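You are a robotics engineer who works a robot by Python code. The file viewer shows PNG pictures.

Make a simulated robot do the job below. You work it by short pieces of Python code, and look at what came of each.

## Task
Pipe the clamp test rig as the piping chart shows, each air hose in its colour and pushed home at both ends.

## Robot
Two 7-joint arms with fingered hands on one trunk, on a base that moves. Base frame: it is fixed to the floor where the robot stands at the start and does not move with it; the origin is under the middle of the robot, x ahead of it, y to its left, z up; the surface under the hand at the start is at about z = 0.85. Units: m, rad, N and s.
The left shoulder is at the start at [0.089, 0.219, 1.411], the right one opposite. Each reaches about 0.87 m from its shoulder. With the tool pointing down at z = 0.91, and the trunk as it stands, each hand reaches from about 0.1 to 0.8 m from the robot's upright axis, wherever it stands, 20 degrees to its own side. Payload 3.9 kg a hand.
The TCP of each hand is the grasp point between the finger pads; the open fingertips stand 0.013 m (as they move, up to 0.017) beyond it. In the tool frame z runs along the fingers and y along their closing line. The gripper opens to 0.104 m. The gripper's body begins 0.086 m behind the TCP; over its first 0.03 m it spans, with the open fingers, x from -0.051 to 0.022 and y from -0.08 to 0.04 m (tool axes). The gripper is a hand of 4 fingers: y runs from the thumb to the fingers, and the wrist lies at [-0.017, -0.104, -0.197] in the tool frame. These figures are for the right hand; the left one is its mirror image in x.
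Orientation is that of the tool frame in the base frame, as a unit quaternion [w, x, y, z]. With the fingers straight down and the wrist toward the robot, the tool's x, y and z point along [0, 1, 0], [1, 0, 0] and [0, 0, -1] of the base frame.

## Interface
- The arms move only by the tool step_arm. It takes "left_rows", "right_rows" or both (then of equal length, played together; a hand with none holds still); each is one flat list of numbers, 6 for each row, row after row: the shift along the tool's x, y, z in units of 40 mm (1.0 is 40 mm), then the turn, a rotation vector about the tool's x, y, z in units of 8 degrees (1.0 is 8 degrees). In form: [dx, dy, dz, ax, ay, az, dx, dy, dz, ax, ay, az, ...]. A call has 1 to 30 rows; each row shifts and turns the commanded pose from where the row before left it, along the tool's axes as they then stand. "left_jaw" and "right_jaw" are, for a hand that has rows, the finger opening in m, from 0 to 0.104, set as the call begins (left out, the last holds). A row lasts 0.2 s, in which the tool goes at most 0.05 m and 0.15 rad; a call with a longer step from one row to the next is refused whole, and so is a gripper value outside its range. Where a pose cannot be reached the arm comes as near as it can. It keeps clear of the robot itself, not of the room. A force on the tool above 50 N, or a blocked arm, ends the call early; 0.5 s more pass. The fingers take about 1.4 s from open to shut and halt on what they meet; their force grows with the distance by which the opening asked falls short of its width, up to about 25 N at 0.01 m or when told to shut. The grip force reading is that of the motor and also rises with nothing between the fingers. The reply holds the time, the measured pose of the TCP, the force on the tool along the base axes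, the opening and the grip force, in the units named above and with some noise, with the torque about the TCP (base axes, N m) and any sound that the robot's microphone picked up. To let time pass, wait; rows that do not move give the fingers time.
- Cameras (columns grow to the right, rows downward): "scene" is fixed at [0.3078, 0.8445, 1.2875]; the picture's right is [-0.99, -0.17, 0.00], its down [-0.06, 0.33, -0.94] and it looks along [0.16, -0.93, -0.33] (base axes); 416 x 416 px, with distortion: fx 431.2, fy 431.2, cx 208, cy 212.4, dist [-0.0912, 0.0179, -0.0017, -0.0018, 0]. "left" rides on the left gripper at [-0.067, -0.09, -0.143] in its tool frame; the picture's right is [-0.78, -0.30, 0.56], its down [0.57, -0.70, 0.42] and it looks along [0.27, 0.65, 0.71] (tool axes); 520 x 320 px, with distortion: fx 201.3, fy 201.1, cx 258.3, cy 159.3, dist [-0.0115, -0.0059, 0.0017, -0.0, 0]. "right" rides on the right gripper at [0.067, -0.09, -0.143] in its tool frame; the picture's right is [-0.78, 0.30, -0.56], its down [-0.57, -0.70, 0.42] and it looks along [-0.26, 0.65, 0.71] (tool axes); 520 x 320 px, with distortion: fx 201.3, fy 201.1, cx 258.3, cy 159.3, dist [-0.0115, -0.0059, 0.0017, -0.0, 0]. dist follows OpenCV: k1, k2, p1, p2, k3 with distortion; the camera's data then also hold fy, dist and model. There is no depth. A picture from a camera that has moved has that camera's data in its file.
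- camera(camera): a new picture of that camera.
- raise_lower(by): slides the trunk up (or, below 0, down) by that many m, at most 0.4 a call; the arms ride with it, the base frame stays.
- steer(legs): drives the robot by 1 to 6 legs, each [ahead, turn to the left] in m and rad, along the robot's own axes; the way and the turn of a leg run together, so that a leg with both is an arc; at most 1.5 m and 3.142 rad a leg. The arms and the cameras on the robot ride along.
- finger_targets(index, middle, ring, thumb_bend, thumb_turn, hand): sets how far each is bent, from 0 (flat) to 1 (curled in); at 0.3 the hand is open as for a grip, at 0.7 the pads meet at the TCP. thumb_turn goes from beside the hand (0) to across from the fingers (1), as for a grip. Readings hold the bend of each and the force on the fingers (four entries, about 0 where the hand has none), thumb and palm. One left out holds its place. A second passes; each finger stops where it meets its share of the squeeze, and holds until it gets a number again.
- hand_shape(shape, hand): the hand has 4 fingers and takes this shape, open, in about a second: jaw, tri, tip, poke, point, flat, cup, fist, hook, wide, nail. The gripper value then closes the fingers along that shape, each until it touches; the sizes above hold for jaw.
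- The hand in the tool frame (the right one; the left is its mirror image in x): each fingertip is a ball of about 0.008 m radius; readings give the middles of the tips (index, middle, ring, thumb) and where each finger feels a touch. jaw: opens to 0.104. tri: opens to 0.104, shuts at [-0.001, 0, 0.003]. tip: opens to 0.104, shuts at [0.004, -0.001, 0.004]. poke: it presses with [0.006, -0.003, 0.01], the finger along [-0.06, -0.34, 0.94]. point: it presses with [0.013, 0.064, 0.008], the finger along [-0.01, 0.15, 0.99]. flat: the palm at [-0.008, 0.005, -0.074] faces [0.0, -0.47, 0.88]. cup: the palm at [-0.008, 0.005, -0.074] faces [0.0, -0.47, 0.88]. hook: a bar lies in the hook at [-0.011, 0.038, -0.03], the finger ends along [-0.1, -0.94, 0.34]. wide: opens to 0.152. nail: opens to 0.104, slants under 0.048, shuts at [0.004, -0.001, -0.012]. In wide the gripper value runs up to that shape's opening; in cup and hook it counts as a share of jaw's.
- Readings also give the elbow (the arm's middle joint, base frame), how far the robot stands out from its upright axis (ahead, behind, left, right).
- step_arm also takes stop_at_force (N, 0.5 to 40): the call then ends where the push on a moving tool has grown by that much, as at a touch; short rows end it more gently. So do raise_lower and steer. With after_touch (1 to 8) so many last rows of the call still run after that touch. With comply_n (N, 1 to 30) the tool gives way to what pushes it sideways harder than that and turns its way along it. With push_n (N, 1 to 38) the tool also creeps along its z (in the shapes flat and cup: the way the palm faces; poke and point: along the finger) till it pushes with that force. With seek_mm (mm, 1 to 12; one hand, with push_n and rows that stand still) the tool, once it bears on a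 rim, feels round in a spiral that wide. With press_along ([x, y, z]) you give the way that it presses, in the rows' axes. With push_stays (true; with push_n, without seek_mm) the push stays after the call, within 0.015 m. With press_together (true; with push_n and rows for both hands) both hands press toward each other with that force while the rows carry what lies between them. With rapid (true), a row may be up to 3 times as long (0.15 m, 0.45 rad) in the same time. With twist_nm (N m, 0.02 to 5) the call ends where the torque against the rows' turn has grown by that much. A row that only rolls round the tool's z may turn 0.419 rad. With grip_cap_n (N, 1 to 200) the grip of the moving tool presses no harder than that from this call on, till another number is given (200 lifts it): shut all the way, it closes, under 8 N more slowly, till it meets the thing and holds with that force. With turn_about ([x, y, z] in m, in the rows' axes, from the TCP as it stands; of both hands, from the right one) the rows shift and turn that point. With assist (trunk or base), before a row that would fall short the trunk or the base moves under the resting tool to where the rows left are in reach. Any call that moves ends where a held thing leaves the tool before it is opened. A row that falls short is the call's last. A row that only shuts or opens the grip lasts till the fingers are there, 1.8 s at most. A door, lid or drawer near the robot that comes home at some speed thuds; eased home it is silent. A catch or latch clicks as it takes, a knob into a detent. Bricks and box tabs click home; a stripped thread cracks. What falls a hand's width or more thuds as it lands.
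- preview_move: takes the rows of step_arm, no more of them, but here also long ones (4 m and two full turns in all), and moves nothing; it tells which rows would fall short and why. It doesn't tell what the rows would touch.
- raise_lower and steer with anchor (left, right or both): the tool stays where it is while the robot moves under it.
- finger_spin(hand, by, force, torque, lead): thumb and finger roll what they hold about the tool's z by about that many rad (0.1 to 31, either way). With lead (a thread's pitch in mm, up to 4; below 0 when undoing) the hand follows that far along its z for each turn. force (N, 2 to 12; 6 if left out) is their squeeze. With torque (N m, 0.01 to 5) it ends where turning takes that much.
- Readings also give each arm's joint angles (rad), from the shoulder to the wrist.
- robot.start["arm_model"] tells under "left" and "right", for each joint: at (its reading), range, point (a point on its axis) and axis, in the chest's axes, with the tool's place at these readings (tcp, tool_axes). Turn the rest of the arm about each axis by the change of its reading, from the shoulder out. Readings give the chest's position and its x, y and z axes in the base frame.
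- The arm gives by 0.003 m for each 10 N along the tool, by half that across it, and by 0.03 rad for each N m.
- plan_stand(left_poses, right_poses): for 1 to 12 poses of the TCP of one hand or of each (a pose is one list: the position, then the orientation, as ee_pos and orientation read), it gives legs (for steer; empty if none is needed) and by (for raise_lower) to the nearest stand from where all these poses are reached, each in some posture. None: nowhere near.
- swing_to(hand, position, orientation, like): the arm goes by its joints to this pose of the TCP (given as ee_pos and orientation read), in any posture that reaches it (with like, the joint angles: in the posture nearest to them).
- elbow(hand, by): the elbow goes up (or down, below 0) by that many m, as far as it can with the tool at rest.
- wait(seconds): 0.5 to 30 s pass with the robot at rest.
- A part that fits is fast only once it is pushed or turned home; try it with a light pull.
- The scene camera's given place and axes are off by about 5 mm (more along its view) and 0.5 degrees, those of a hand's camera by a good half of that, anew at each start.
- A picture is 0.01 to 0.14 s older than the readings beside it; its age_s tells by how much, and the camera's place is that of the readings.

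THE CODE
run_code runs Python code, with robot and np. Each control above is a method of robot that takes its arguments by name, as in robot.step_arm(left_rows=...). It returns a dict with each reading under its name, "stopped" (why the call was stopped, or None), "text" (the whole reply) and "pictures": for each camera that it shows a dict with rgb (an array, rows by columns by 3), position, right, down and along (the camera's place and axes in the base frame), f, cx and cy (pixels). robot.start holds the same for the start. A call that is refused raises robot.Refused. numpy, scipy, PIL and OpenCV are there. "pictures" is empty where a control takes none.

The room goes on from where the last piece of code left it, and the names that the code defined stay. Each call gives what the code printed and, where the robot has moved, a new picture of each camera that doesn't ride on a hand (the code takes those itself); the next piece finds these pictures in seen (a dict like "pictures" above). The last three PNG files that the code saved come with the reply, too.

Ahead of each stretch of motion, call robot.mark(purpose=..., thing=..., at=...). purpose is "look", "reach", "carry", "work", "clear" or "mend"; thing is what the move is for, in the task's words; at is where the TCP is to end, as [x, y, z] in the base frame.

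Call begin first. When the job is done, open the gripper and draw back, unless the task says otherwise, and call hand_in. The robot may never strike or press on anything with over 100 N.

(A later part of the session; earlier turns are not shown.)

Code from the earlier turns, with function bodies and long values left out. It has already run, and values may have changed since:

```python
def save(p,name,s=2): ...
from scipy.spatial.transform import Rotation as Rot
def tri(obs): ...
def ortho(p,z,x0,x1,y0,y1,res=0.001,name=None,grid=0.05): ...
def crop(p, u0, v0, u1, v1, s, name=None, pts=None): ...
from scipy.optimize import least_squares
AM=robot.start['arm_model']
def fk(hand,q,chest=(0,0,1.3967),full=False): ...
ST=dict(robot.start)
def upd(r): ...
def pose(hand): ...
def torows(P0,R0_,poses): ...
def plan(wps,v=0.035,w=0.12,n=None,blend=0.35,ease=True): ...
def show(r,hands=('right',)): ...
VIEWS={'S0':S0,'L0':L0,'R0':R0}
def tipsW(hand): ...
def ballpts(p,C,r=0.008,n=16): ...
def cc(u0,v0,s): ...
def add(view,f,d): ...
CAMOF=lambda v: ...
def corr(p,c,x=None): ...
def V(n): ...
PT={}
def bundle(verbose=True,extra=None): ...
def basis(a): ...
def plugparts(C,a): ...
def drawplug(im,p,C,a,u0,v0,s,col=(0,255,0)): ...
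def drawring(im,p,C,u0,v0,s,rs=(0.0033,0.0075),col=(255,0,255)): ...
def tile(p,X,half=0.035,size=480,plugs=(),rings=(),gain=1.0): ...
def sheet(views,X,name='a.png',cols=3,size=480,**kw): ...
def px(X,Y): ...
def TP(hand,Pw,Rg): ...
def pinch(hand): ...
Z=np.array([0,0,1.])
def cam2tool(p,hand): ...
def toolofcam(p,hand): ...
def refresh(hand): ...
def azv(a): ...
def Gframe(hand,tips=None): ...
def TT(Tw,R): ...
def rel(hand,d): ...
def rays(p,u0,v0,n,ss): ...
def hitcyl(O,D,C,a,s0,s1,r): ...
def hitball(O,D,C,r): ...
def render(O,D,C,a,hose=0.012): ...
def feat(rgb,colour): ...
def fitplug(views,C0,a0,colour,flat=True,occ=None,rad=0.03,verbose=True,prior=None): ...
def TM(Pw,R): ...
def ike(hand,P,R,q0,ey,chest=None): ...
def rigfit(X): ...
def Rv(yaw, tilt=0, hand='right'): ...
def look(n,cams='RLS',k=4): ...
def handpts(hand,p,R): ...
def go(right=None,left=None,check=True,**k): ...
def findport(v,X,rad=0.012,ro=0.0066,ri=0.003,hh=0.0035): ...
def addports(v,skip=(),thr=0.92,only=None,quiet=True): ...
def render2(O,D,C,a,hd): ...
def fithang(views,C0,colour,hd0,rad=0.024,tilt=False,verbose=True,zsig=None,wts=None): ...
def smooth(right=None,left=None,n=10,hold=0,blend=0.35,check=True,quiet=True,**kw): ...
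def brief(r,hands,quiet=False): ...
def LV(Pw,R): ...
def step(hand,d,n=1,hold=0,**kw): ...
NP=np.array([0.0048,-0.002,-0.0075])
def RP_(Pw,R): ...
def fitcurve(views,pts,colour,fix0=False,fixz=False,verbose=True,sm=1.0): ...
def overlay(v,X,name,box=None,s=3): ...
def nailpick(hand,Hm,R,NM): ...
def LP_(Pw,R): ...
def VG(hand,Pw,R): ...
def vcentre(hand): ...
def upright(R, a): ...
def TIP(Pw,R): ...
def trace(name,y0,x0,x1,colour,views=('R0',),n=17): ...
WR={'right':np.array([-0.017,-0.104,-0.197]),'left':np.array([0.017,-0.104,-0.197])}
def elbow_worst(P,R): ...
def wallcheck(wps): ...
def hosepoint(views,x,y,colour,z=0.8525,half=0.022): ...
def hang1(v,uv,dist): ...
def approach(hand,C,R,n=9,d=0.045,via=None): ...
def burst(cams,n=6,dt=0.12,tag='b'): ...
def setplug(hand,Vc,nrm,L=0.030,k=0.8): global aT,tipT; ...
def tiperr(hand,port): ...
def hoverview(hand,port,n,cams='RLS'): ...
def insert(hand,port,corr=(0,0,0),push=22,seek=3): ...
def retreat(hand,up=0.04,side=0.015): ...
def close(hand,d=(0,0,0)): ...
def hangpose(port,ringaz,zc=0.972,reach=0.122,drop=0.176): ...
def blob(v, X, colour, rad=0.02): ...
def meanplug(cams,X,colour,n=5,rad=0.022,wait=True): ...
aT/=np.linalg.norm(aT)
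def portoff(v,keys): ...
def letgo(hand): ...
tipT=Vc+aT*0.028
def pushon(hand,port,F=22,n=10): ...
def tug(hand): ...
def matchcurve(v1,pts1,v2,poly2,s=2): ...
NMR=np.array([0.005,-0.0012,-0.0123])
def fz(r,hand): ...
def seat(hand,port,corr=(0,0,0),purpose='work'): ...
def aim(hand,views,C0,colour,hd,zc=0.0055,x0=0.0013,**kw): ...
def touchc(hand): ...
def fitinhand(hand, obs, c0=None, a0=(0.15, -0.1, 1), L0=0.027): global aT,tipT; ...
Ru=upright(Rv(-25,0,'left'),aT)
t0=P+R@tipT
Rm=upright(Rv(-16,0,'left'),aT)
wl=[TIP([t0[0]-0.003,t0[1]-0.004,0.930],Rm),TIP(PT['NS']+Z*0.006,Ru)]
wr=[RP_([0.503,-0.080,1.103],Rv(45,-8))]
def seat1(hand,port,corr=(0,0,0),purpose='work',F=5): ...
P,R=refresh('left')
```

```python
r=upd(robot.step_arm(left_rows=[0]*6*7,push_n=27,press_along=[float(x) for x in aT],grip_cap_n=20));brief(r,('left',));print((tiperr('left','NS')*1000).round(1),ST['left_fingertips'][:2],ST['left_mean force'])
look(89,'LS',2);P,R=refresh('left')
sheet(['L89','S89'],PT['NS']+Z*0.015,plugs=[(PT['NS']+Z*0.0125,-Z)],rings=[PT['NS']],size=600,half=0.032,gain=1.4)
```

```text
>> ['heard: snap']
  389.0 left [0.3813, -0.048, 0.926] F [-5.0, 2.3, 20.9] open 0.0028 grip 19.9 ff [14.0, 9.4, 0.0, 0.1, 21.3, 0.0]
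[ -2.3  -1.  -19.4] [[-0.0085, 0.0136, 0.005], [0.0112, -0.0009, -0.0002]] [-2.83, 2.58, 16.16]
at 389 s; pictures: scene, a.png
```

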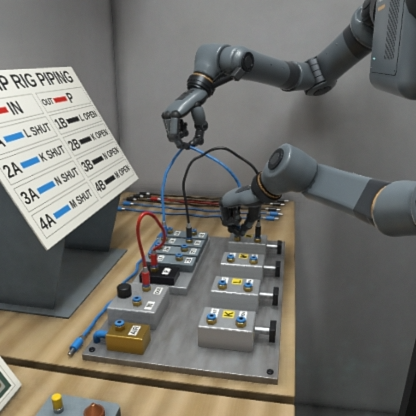

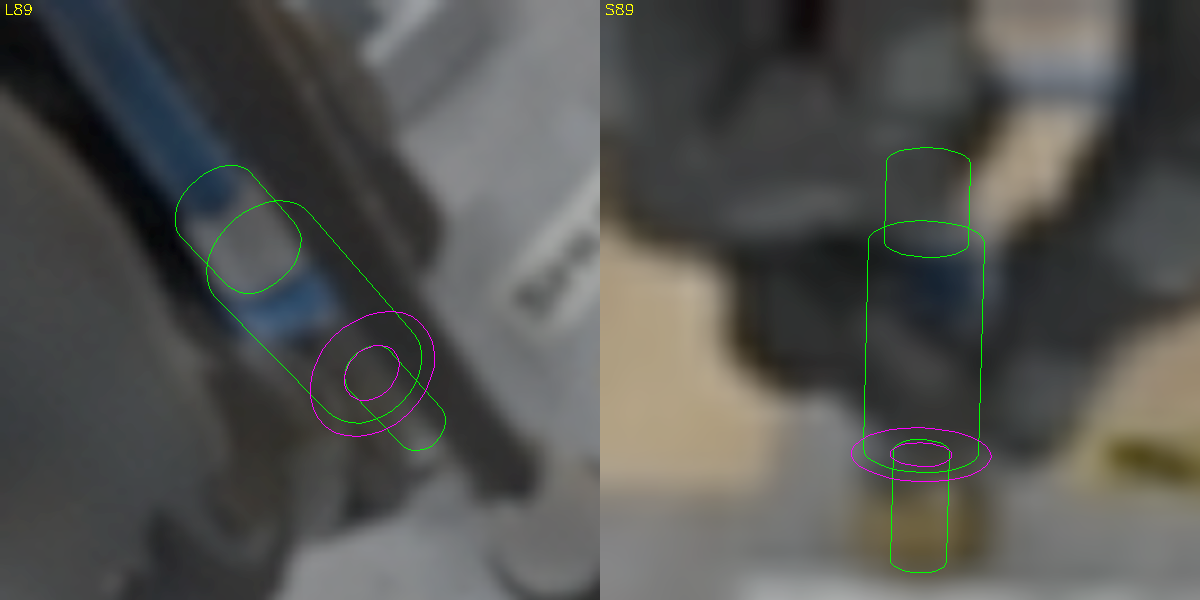

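```python
def ease(hand,target=-3.5):
    # take the push off and pull lightly, never more than a few N
    F=float(ST[hand+'_force'][2]);k=3.0;ax=-(pose(hand)[1]@aT)
    for i in range(4):
        d=min((F-target)/k,8.0);P,R=pose(hand);v=R.T@ax*d*0.001/0.04
        r=upd(robot.step_arm(**{hand+'_rows':[float(v[0]),float(v[1]),float(v[2]),0,0,0]+[0.]*12}));F2=float(r[hand+'_mean force'][2]);F2=(F2+float(r[hand+'_force'][2]))/2
        print('  up',round(d,1),'F',round(F2,1),'z',r[hand+'_ee_pos'][2]);brief(r,(hand,),True)
        if 'pop' in r['text'] or r['stopped']: return False
        k=float(np.clip((F-F2)/d*1.15,1.3,3.0));F=F2
        if F<target+1.8: return True
    return False
ok=ease('left');print(ok,(tiperr('left','NS')*1000).round(1))
```

```text
up 8.0 F 7.9 z 0.9266
  up 6.1 F -0.1 z 0.9256
  up 2.2 F -3.7 z 0.9259
True [ -2.2  -1.  -19.7]
at 391 s; pictures: scene
```

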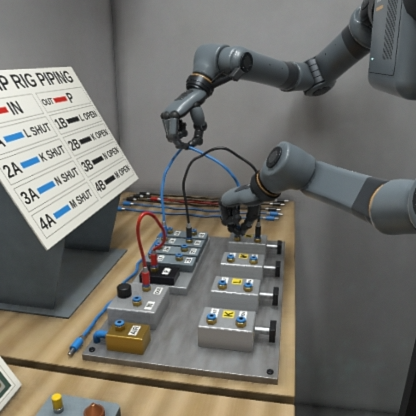

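```python
print(np.array(AM['right']['range']).round(2).tolist())
def swiv(hand,P,R,chest=None,q0=None):
    # feasible postures over the elbow's swivel
    chest=np.array(ST['chest position']) if chest is None else np.array(chest);rg=np.array(AM[hand]['range']);q=np.array(ST[hand+'_joint angles']) if q0 is None else q0
    m=1 if hand=='right' else -1;S=chest+[0.075,-0.222*m,0.005];W=P+R@WR[hand];u=(W-S)/np.linalg.norm(W-S);dn=-Z+u*u[2];dn/=np.linalg.norm(dn);o=np.cross(u,dn);o*=np.sign(-m*o[1]);out=[]
    for sw in range(0,131,10):
        e=np.cos(np.radians(sw))*dn+np.sin(np.radians(sw))*o;nn=np.cross(u,e)
        def f(q):
            p,r,pts=fk(hand,q,chest,True);return np.r_[p-P,0.2*Rot.from_matrix(r@R.T).as_rotvec(),(pts[3]-S)@nn*0.5]
        s=least_squares(f,q,max_nfev=40);q=s.x;el=fk(hand,q,chest,True)[2][3]
        mg=np.minimum(q-rg[:,0],rg[:,1]-q);out.append((sw,el,q,mg.min(),int(mg.argmin())+1,np.linalg.norm(s.fun)))
    return out
def post(hand,P,R,tag='',**k):
    o=swiv(hand,np.array(P),R,**k);ok=[x for x in o if x[3]>0.05 and x[5]<0.003];b=max(o,key=lambda x:x[3]-50*x[5])
    print(tag,hand,'feasible swivel',[x[0] for x in ok[:1]+ok[-1:]],'elbow y',[round(x[1][1],3) for x in ok[:1]+ok[len(ok)//2:len(ok)//2+1]],'| best margin',round(b[3],2),'j',b[4],'sw',b[0],'ey',b[1][1].round(3),'err',round(b[5],3))
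post('right',*pose('right'),'now');print(ST['right_elbow'],ST['right_joint angles'])
post('right',*RP_([0.49,-0.27,1.165],Rv(125)),'A')
post('right',*RP_([0.51,-0.27,1.165],Rv(125)),'A')
post('right',*RP_([0.50,-0.27,1.13],Rv(120)),'A')
post('left',*VG('left',[0.55,-0.17,0.99],Rv(-30,-7,'left')),'A')
post('left',*VG('left',[0.52,-0.05,1.19],Rv(-10,0,'left')),'B')
post('left',*VG('left',[0.55,-0.05,1.17],Rv(-20,0,'left')),'B')
for y in (0,20,45): post('right',*VG('right',[0.52,-0.17,1.0],Rv(y,-15)),'B%d'%y)
for k in('1A','2B','4A','4B'): post('right',*VG('right',PT[k]+Z*0.02,Rv(45,-8)),k);post('right',*VG('right',PT[k]+Z*0.23,Rv(45,-8)),k+' high')
for k in('LS','KO','MO'): post('left',*VG('left',PT[k]+Z*0.02,Rv(-15,-8,'left')),k);post('left',*VG('left',PT[k]+Z*0.23,Rv(-15,-8,'left')),k+' high')
```

```text
[[-1.15, 2.97], [-0.4, 2.57], [-2.57, 2.57], [0.03, 2.51], [-2.86, 2.86], [-2.01, 2.01], [-3.0, 3.0]]
now right feasible swivel [0, 130] elbow y [np.float64(-0.215), np.float64(-0.443)] | best margin 0.44 j 4 sw 20 ey -0.299 err 0.0
[0.2103, -0.4288, 1.2468] [0.476, 0.916, -0.705, 2.133, 0.981, -1.073, 0.295]
A right feasible swivel [60, 130] elbow y [np.float64(-0.439), np.float64(-0.465)] | best margin 0.51 j 5 sw 110 ey -0.459 err 0.0
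A right feasible swivel [60, 130] elbow y [np.float64(-0.43), np.float64(-0.455)] | best margin 0.51 j 5 sw 110 ey -0.448 err 0.0
A right feasible swivel [50, 130] elbow y [np.float64(-0.415), np.float64(-0.464)] | best margin 0.57 j 6 sw 100 ey -0.463 err 0.0
A left feasible swivel [0, 130] elbow y [np.float64(0.125), np.float64(0.228)] | best margin 0.71 j 2 sw 90 ey 0.224 err 0.0
B left feasible swivel [0, 130] elbow y [np.float64(0.129), np.float64(0.316)] | best margin 0.42 j 4 sw 80 ey 0.325 err 0.0
B left feasible swivel [0, 130] elbow y [np.float64(0.138), np.float64(0.325)] | best margin 0.54 j 4 sw 70 ey 0.325 err 0.0
B0 right feasible swivel [0, 130] elbow y [np.float64(-0.222), np.float64(-0.459)] | best margin 0.5 j 4 sw 10 ey -0.266 err 0.0
B20 right feasible swivel [0, 120] elbow y [np.float64(-0.226), np.float64(-0.439)] | best margin 0.56 j 4 sw 10 ey -0.268 err 0.0
B45 right feasible swivel [0, 130] elbow y [np.float64(-0.235), np.float64(-0.448)] | best margin 0.67 j 4 sw 40 ey -0.377 err 0.0
1A right feasible swivel [0, 120] elbow y [np.float64(-0.176), np.float64(-0.3)] | best margin 0.95 j 3 sw 90 ey -0.307 err 0.0
1A high right feasible swivel [0, 130] elbow y [np.float64(-0.158), np.float64(-0.343)] | best margin 0.66 j 4 sw 50 ey -0.31 err 0.0
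2B right feasible swivel [0, 130] elbow y [np.float64(-0.206), np.float64(-0.367)] | best margin 0.78 j 4 sw 40 ey -0.325 err 0.0
2B high right feasible swivel [0, 130] elbow y [np.float64(-0.183), np.float64(-0.397)] | best margin 0.42 j 6 sw 20 ey -0.263 err 0.0
4A right feasible swivel [0, 120] elbow y [np.float64(-0.214), np.float64(-0.378)] | best margin 0.88 j 4 sw 40 ey -0.337 err 0.0
4A high right feasible swivel [0, 130] elbow y [np.float64(-0.209), np.float64(-0.428)] | best margin 0.51 j 4 sw 40 ey -0.359 err 0.0
4B right feasible swivel [0, 120] elbow y [np.float64(-0.219), np.float64(-0.403)] | best margin 0.7 j 2 sw 20 ey -0.294 err 0.0
4B high right feasible swivel [0, 130] elbow y [np.float64(-0.211), np.float64(-0.449)] | best margin 0.32 j 4 sw 20 ey -0.299 err 0.0
LS left feasible swivel [0, 130] elbow y [np.float64(0.213), np.float64(0.471)] | best margin 0.39 j 4 sw 110 ey 0.48 err 0.0
LS high left feasible swivel [] elbow y [] | best margin -0.1 j 4 sw 0 ey 0.219 err 0.0
KO left feasible swivel [] elbow y [] | best margin -0.51 j 3 sw 0 ey 0.391 err 0.0
KO high left feasible swivel [] elbow y [] | best margin -0.44 j 2 sw 0 ey 0.276 err 0.0
MO left feasible swivel [0, 120] elbow y [np.float64(0.289), np.float64(0.445)] | best margin 0.34 j 4 sw 0 ey 0.289 err 0.0
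MO high left feasible swivel [] elbow y [] | best margin -0.13 j 4 sw 0 ey 0.249 err 0.0
at 391 s; pictures: none, as the robot has not moved
```

```python
Hm,az=hosepoint(['L86','R73','L73'],0.55,-0.335,'blue');print(Hm,az)
P,R=refresh('left');Pr,Rr=refresh('right')
robot.mark(purpose='clear',thing='blue hose 3A to N SHUT',at=[0.46,0.05,1.08])
r=upd(robot.step_arm(left_rows=[0]*6,right_rows=[0]*6,left_jaw=0.028,right_jaw=0.02));brief(r,('left','right'))
Rp=Rv(80);hov=(np.array([Hm[0],Hm[1],0.8585+0.03])-Rp@NMR,Rp)
wr=[(Pr+[0.003,0,0.03],Rr),RP_([0.55,-0.17,1.12],Rv(60)),RP_([0.555,-0.30,0.97],Rv(78)),hov];print(wallcheck(wr))
wl=[(P+R[:,0]*0.035+Z*0.008,R),VG('left',[0.43,0.04,0.98],Rv(-25,-7,'left')),VG('left',[0.47,0.06,1.10],Rv(-25,-7,'left'))]
robot.mark(purpose='reach',thing='blue hose for 1A to L SHUT',at=[float(x) for x in hov[0]])
smooth(right=wr,left=wl,n=22,hold=1,quiet=False)
look(90,'RLS',3);save(VIEWS['R90'],'a.png',2);save(VIEWS['L90'],'b.png',2);crop(VIEWS['S90'],100,110,310,300,4,'c.png');print(ST['stands out'],ST['chest position'])
```

```text
[ 0.55   -0.3291  0.8525] -14.102714789820892
  393.1 left [0.3807, -0.0461, 0.9259] F [-0.5, 0.1, 0.0] open 0.0274 grip 0.0 ff [0.1, 0.0, 0.1, 0.0, 0.0, 0.0]
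  393.1 right [0.5088, -0.0807, 1.0939] F [0.5, 0.3, 0.1] open 0.0211 grip 0.1 ff [0.1, 0.0, 0.0, 0.0, 0.0, 0.0]
  worst elbow y -0.464 wrist y -0.434 reach 0.404 0.618
-0.4640929088153404
  397.9 right [0.555, -0.3293, 0.8749] F [-0.1, -0.6, 0.1] open 0.0211 grip 0.0 ff [0.0, 0.1, 0.0, 0.0, 0.1, 0.0]
  397.9 left [0.4692, 0.0604, 1.1075] F [0.2, 0.4, -1.6] open 0.0272 grip 0.1 ff [0.0, 0.0, 0.0, 0.1, 0.1, 0.0]
  err left [-0.1  1.7  5. ] [ 0.2 -0.6  0.5]
[0.608, 0.235, 0.492, 0.486] [0.0005, 0.0, 1.3972]
at 398 s; pictures: scene, a.png, b.png, c.png
```

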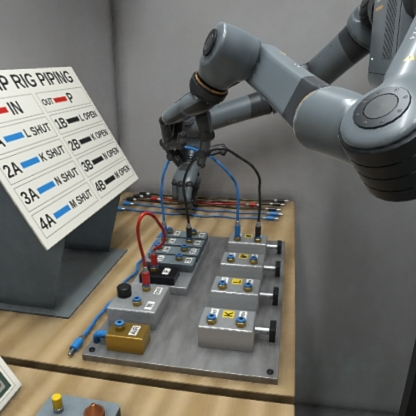

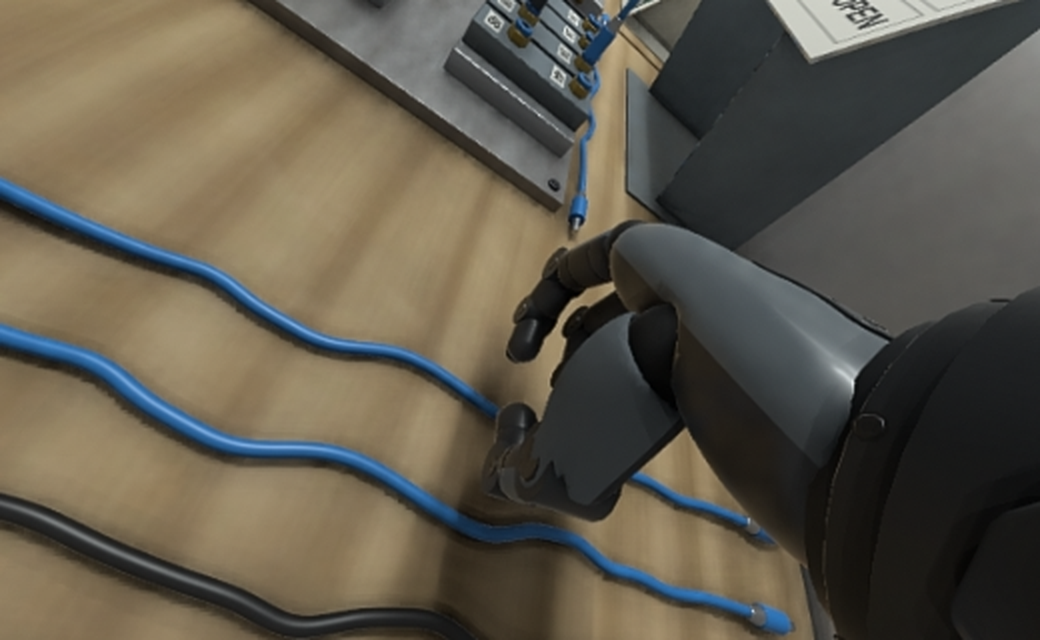

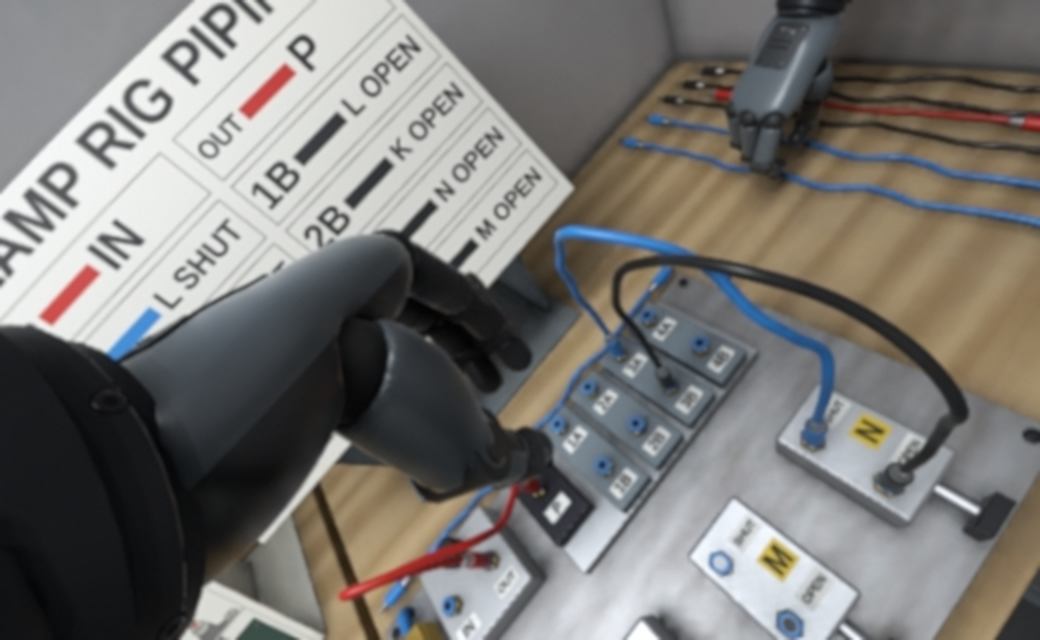

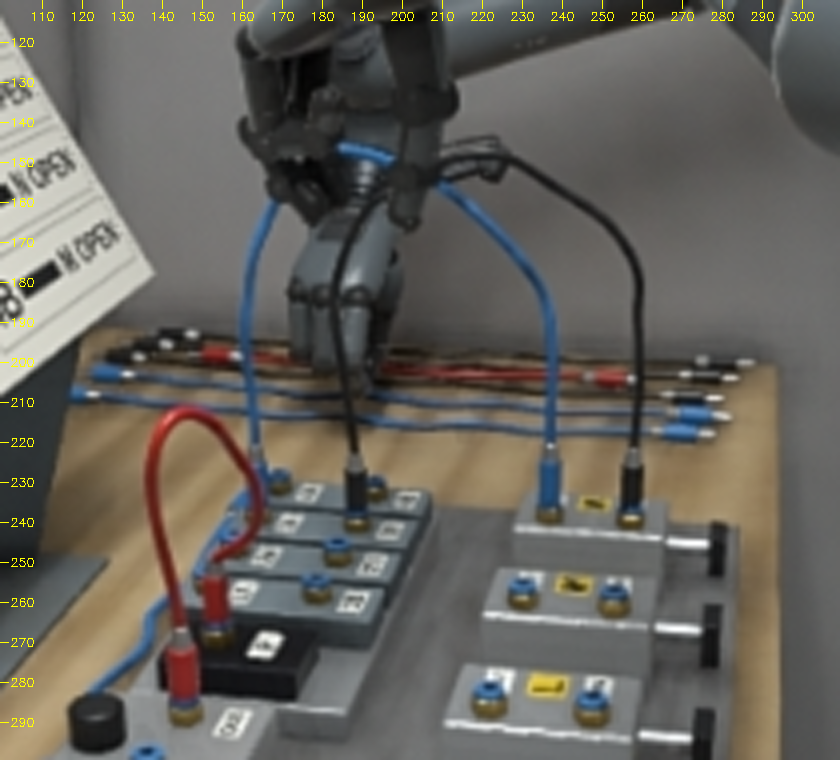

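```python
im=ortho(V('R90'),0.8525,0.42,0.68,-0.45,-0.10,res=0.0004,name='a.png',grid=0.02)
for x in(0.53,0.54,0.55): print(hosepoint(['R90','L86'],x,-0.328,'blue',half=0.016))
Jt=Z*0.0335
XB,s=fitcurve(['L90','S90'],[PT['3A']+Jt,[0.557,-0.033,1.0],[0.55,-0.04,1.06],[0.505,-0.05,1.11],[0.44,-0.055,1.09],[0.39,-0.055,1.04],[0.385,-0.052,0.99],PT['NS']+Jt],'blue',fix0=True)
overlay('L90',XB,'b.png',s=3)
```

```text
(array([ 0.53  , -0.3238,  0.8525]), np.float64(-10.76626174006082))
(array([ 0.5399, -0.326 ,  0.8525]), np.float64(-13.331381496797826))
(array([ 0.5499, -0.3284,  0.8525]), np.float64(-13.409277475810931))
[[ 0.5512 -0.0306  0.9445]
 [ 0.555  -0.0299  1.    ]
 [ 0.5469 -0.029   1.0596]
 [ 0.5021 -0.034   1.107 ]
 [ 0.4392 -0.0417  1.09  ]
 [ 0.3953 -0.0519  1.0372]
 [ 0.387  -0.0568  0.9897]
 [ 0.3883 -0.0605  0.9482]] length 0.413
at 398 s; pictures: a.png, b.png
```

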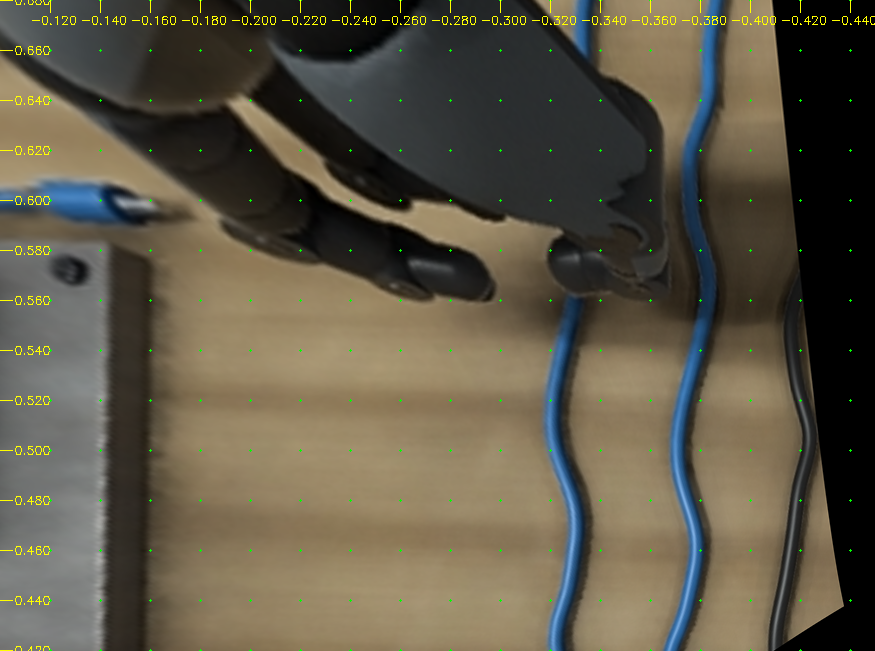

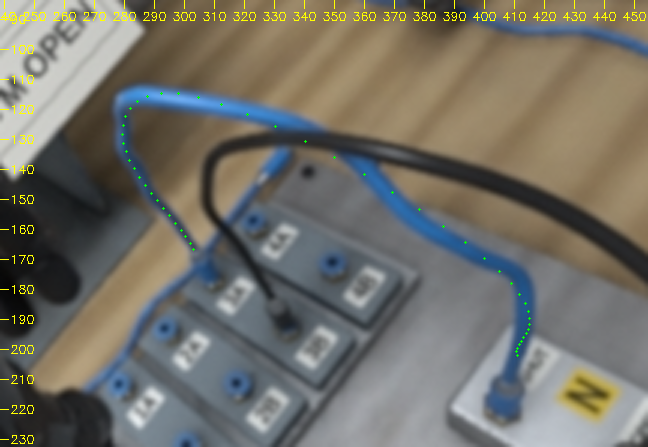

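```python
Hm=np.array([0.55,-0.3284,0.8585]);Rp=Rv(78)
def nailpick(hand,Hm,R,NM):
    smooth(**{hand:[(Hm+Z*0.003-R@NM,R)],hand+'_jaw':0.014},n=4,check=False)
    r=upd(robot.step_arm(**{hand+'_rows':[0]*6*2},push_n=3));refresh(hand);brief(r,(hand,));print('  tips z',tipsW(hand)[[0,3],2])
    r=upd(robot.step_arm(**{hand+'_rows':[0]*6*3,hand+'_jaw':0.0},push_n=3,grip_cap_n=5));refresh(hand);brief(r,(hand,))
    tp=np.array(r[hand+'_fingertips']);print('  tip gap',(tp[0]-tp[3]).round(4))
robot.mark(purpose='reach',thing='blue hose for 1A to L SHUT',at=[float(x) for x in Hm-Rp@NMR])
nailpick('right',Hm,Rp,NMR)
look(91,'R',2);sheet(['R91'],Hm,size=600,half=0.05,gain=1.5)
```

```text
399.8 right [0.5544, -0.3275, 0.8469] F [0.6, -0.2, -0.3] open 0.0138 grip 0.0 ff [0.0, 0.1, 0.0, 0.1, 0.0, 0.0]
  tips z [0.8583 0.8589]
  401.3 right [0.5539, -0.3266, 0.8482] F [-0.1, -0.1, 3.7] open 0.0 grip 4.7 ff [0.1, 0.1, 0.0, 0.1, 0.0, 0.0]
  tip gap [0.0073 0.0151 0.0005]
at 401 s; pictures: scene, a.png
```

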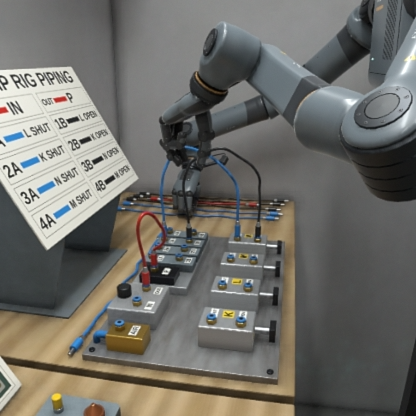

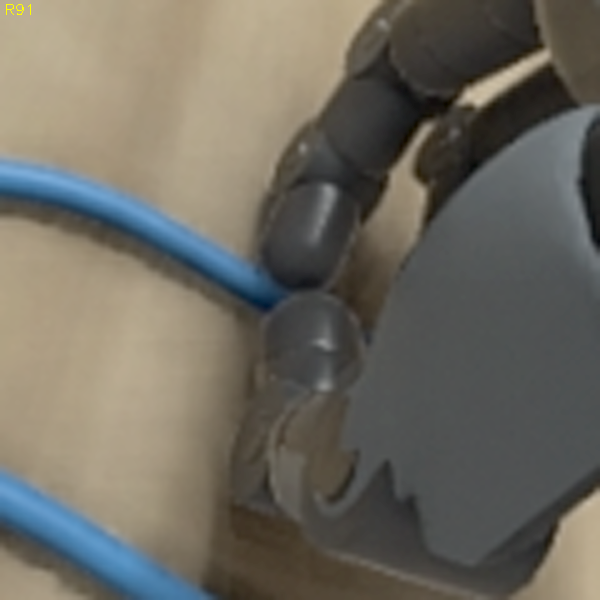

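```python
robot.mark(purpose='carry',thing='blue hose for 1A to L SHUT',at=[0.50,-0.27,1.15])
r=step('right',[0,0,0.032],n=4);tp=np.array(r['right_fingertips']);print((tp[0]-tp[3]).round(4))
look(92,'RL',1);P,R=pose('right');sheet(['R92','L92'],P+R@NP,size=600,half=0.08,gain=1.3)
```

```text
402.5 right [0.5559, -0.3266, 0.8771] F [-0.4, 0.0, -0.5] open 0.0 grip 4.8 ff [0.0, 0.0, 0.0, 0.0, 0.1, 0.0]
[0.0073 0.0151 0.0005]
at 403 s; pictures: scene, a.png
```

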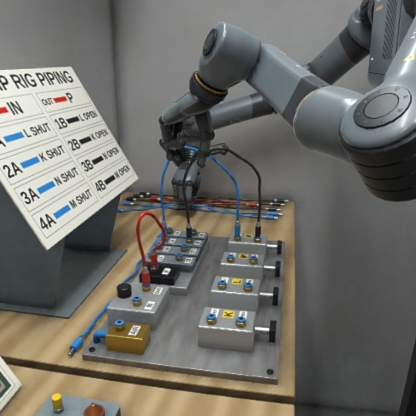

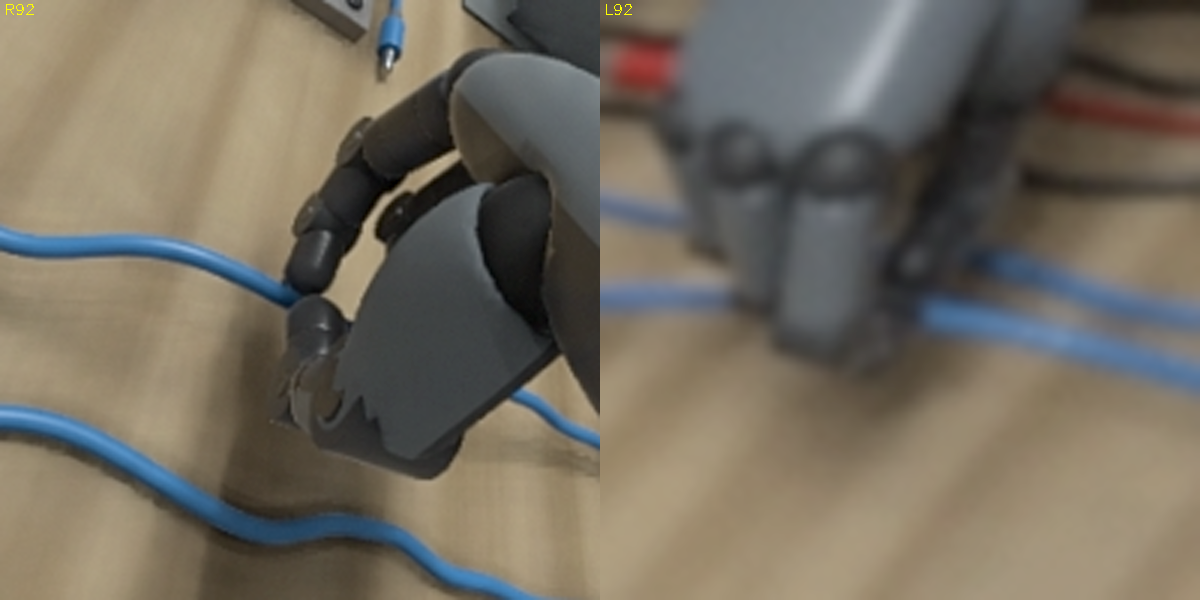

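```python
def smoothn(right=None,left=None,v=0.045,w=0.135,nmin=4,**kw):
    # smooth() with as few rows as the row limits allow
    n=nmin
    for k,x in(('right',right),('left',left)):
        if x is None: continue
        refresh(k);Dn=[pose(k)]+plan([pose(k)]+x,n=400,blend=kw.get('blend',0.35),ease=False)
        while True:
            t=np.arange(1,n+1)/n;s=t-np.sin(2*np.pi*t)/(2*np.pi);rw=np.array(torows(*pose(k),[Dn[int(round(a*400))] for a in s])).reshape(-1,6)
            if np.linalg.norm(rw[:,:3],axis=1).max()*0.04<v and np.radians(8)*np.linalg.norm(rw[:,3:],axis=1).max()<w: break
            n+=1
    print('  rows',n);return smooth(right=right,left=left,n=n,**kw)
wr=[RP_([0.55,-0.32,1.03],Rv(88)),RP_([0.495,-0.285,1.15],Rv(133))];print(wallcheck(wr))
RL=Rv(-15,-7,'left');wl=[VG('left',[0.50,0.02,1.15],Rv(-20,-7,'left')),VG('left',[0.545,-0.10,1.145],RL)]
robot.mark(purpose='carry',thing='blue hose for 1A to L SHUT',at=[float(x) for x in wr[-1][0]])
smoothn(right=wr,left=wl,v=0.04,hold=2,left_jaw=0.032);print(ST['stands out'])
look(93,'RLS',1);save(VIEWS['R93'],'a.png',2);save(VIEWS['L93'],'b.png',2);crop(VIEWS['S93'],100,80,310,270,4,'c.png');
```

```text
worst elbow y -0.452 wrist y -0.433 reach 0.525 0.612
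-0.45212663085384724
  rows 18
  ELBOW near wall 0.528
[0.637, 0.235, 0.323, 0.528]
at 408 s; pictures: scene, a.png, b.png, c.png
```

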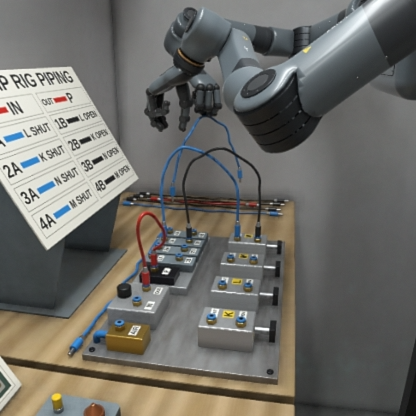

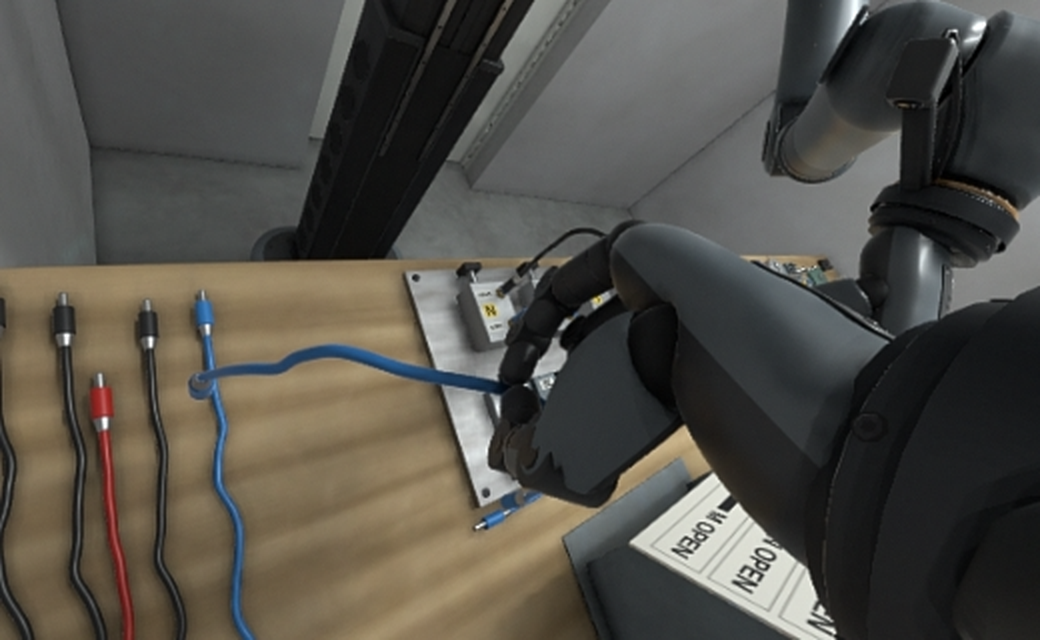

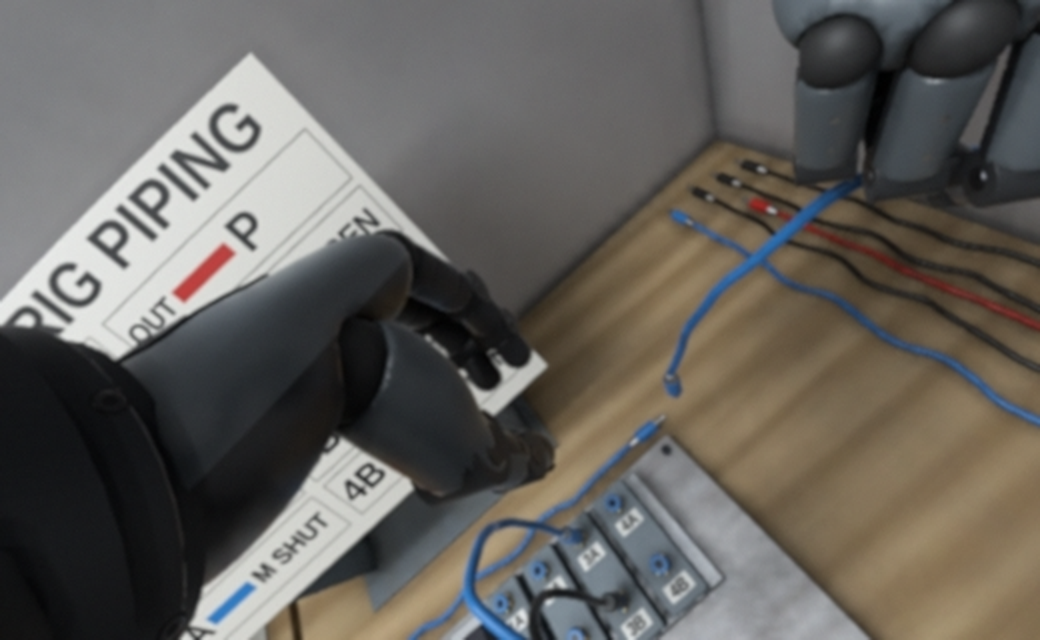

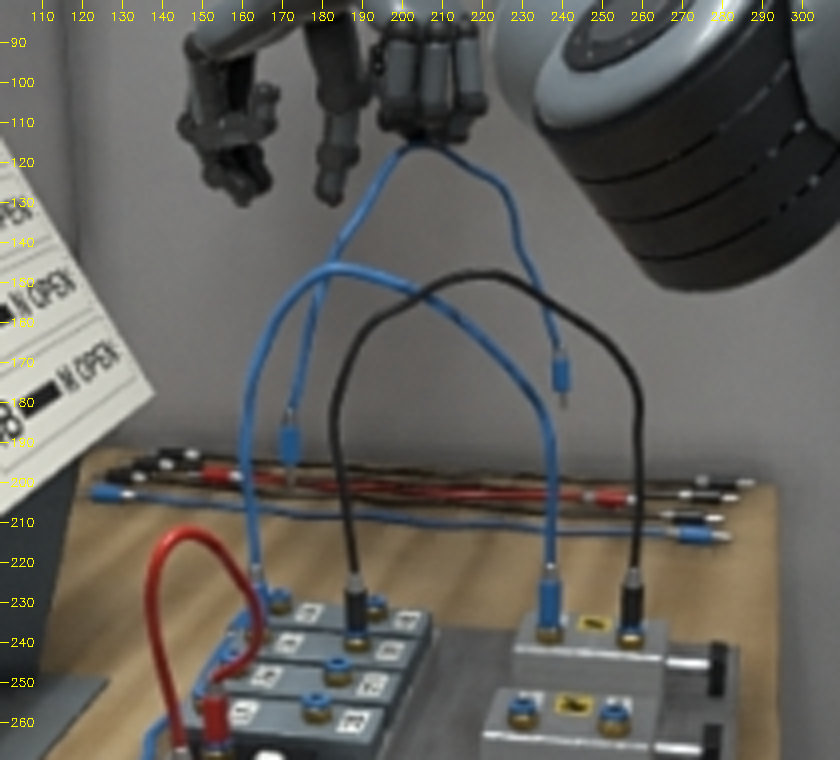

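```python
C,e=tri([(V('L93'),np.array([674,389])/2-0.25),(V('S93'),np.array([171.7,190.5]))]);print(C,e)
C2,e=tri([(V('R93'),np.array([198,390])/2-0.25),(V('S93'),np.array([239.5,172.5]))]);print(C2,e)
P,R=pose('right');pin=P+R@NP;print(pin,np.degrees(np.arctan2(*(C-pin)[[1,0]])),np.linalg.norm((C-pin)[:2]),np.degrees(np.arctan2(*(C2-pin)[[1,0]])),np.linalg.norm((C2-pin)[:2]))
look(94,'RLS',1)
C,a=fithang(['L94','S94'],C,'blue',[-0.15,-0.2,1],tilt=True)
sheet(['R94','L94','S94'],C,plugs=[(C,a)],size=450,half=0.05,gain=1.3);print(ST['left_elbow'])
```

```text
[ 0.5658 -0.1814  0.9711] [array([-1.5, -1. ]), array([1. , 0.3])]
[ 0.4157 -0.3848  0.974 ] [array([-0.4, -1. ]), array([-0.5,  0.1])]
[ 0.4961 -0.2854  1.1494] 56.14926888607342 0.12522560350207432 -129.00393853478275 0.12780062874444614
hang [ 0.5601 -0.1858  0.9683] [ 0.0418  0.0313 -0.9986] [-0.16 -0.31  0.94] cost 14.1
[0.3103, 0.262, 1.2255]
at 411 s; pictures: a.png
```

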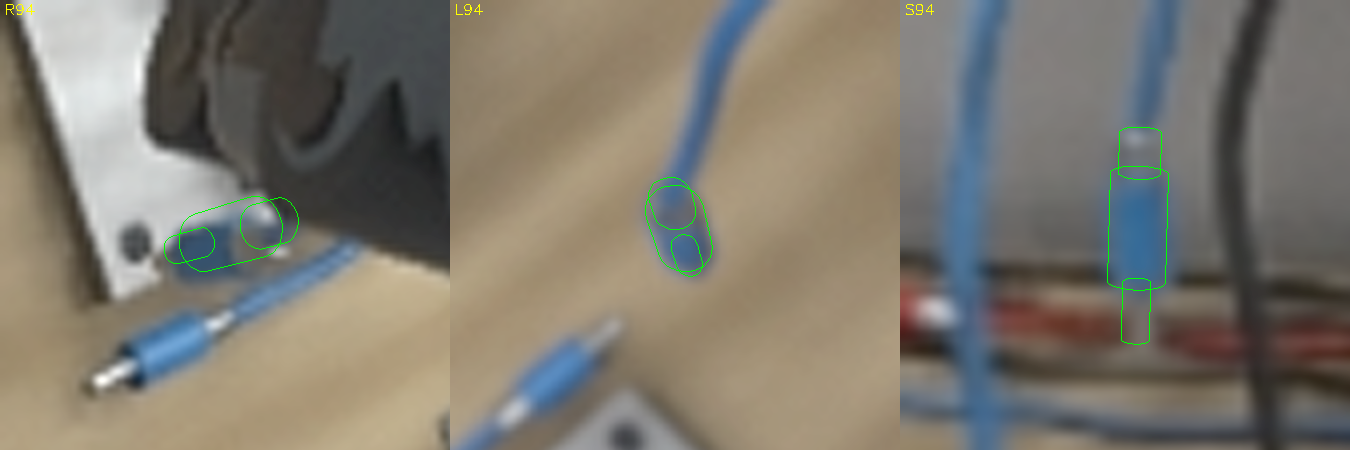

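```python
def AIMP(hand,C,R):
    m=1 if hand=='left' else -1;return np.array(C)-R@np.array([0.0010*m,0.0005,0.0055]),R
RL=Rv(-20,-4,'left');Cg=C+[0.0005,0.0005,0]
wl=[AIMP('left',Cg+RL[:,0]*0.038+Z*0.07,RL),AIMP('left',Cg+RL[:,0]*0.026+Z*0.008,RL),AIMP('left',Cg,RL)]
robot.mark(purpose='reach',thing='hanging blue plug for L SHUT',at=[float(x) for x in wl[-1][0]])
smoothn(left=wl,v=0.035,hold=2)
look(95,'RLS',1)
C,a,dmm=aim('left',['L95','S95'],C,'blue',[-0.16,-0.31,0.94],x0=0.001)
P,R=pose('left');Vw=P+R@np.array([0.001,0.0005,0.0035])
sheet(['R95','L95','S95'],Vw,plugs=[(C,a)],rings=[Vw],size=500,half=0.04,gain=1.5)
```

```text
rows 12
  ELBOW near wall 0.528
  err left [ 0.4 -3.5  0.4] [-0.1  0.1  0.2]
hang [ 0.5649 -0.1928  0.9656] [ 0.0448  0.0028 -0.999 ] [-0.07 -0.28  0.96] cost 40.3
  in hand [-1.1  5.7  8.7] axis [0.09 0.04 1.  ] shift (tool) [-2.2  5.1  3.2]
at 418 s; pictures: scene, a.png
```

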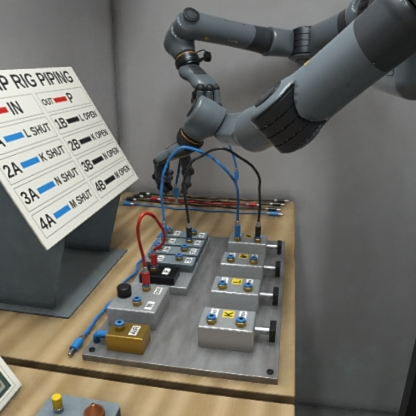

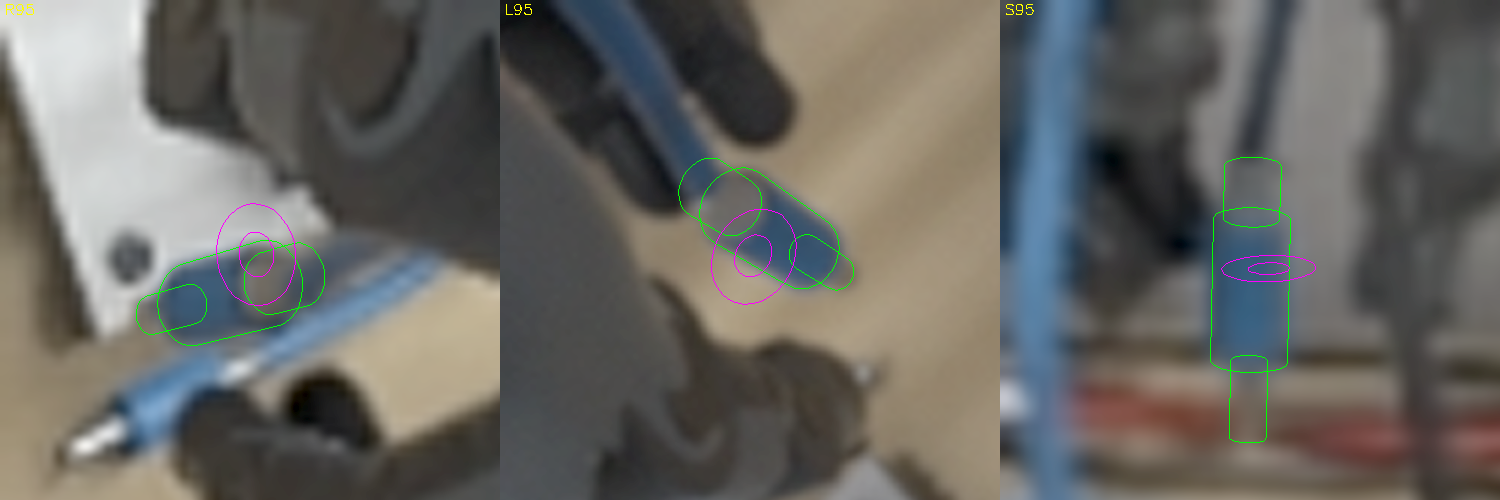

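```python
def centre_close(hand,n,C,colour,hd,cams,dmm,x0=0.001,tol=1.0,cap=18):
    if dmm is not None: step(hand,dmm*0.001,n=1,hold=2)
    look(n,cams,1);vs=[c+str(n) for c in cams]
    C,a,dmm=aim(hand,vs,C,colour,hd,x0=x0)
    P,R=pose(hand);m=1 if hand=='left' else -1;Vw=P+R@np.array([x0*m,0.0005,0.0035])
    sheet(vs,Vw,plugs=[(C,a)],rings=[Vw],size=450,half=0.035,gain=1.5)
    d=R.T@dmm
    if abs(d[0])<tol and abs(d[1])<4 and abs(d[2])<2.5:
        grip(hand,cap);return C,a,None
    return C,a,dmm
def grip(hand,cap=18):
    r=upd(robot.step_arm(**{hand+'_rows':[0]*6*3,hand+'_jaw':0.0},grip_cap_n=cap));brief(r,(hand,));refresh(hand)
    print('  tips',[ST[hand+'_fingertips'][i] for i in(0,1,3)],'touch',ST[hand+'_touch'])
C,a,dmm=centre_close('left',96,C,'blue',[-0.1,-0.3,0.95],'LS',dmm)
```

```text
ELBOW near wall 0.528
  418.7 left [0.5659, -0.1927, 0.9698] F [-0.1, -0.7, 0.4] open 0.0301 grip 0.0 ff [0.1, 0.0, 0.0, 0.1, 0.0, 0.0]
hang [ 0.5612 -0.1904  0.9644] [ 0.0082  0.0397 -0.9992] [-0.28 -0.22  0.93] cost 35.0
  in hand [ 1.4 -3.1  5.8] axis [ 0.11 -0.01  0.99] shift (tool) [ 0.2 -3.6  0.3]
  ELBOW near wall 0.528
  420.7 left [0.5659, -0.1927, 0.9698] F [-1.8, -0.6, 0.5] open 0.0033 grip 17.9 ff [9.2, 9.3, 0.1, 0.0, 17.0, 0.0]
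  tips [[-0.0081, 0.0119, 0.0037], [0.0104, 0.0089, 0.0038], [0.0004, -0.0084, 0.0025]] touch [[-0.0032, 0.0086, 0.0048], [0.0073, 0.0065, 0.0053], None, [-0.0001, -0.0016, 0.0034]]
at 421 s; pictures: scene, a.png
```

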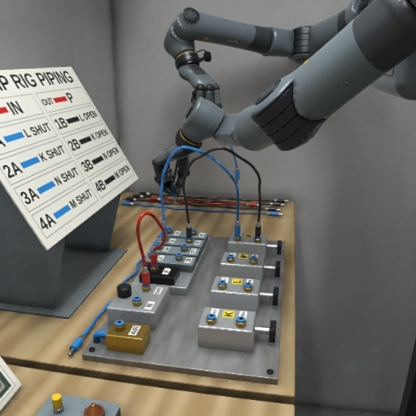

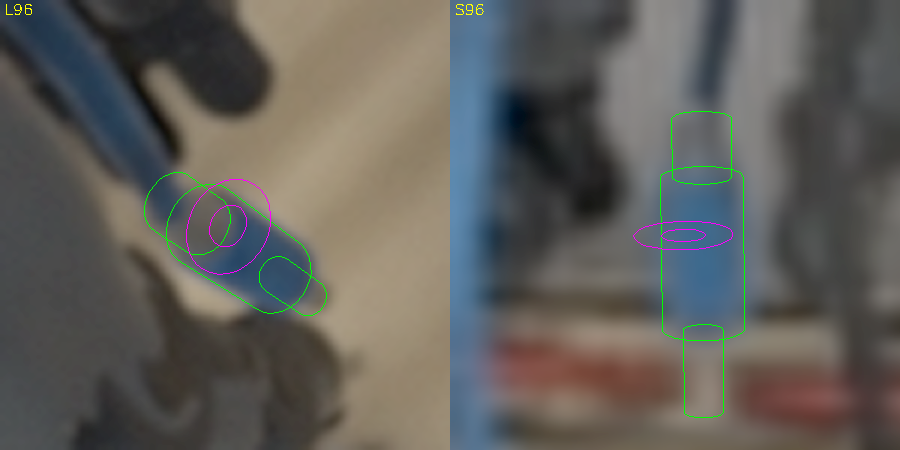

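```python
c0=touchc('left');print(c0);aT=np.array([0.09,-0.06,1]);aT/=np.linalg.norm(aT);tipT=c0+aT*0.0265
look(97,'RLS',4);P,R=refresh('left');Cw=P+R@(tipT-aT*0.025)
sheet(['R97','L97','S97'],Cw,plugs=[(Cw,R@aT)],size=600,half=0.03,gain=1.8,name='a.png');sheet(['R97','L97','S97'],Cw,size=600,half=0.03,gain=1.8,name='b.png')
```

```text
[0.0014 0.0044 0.0045]
at 422 s; pictures: a.png, b.png
```

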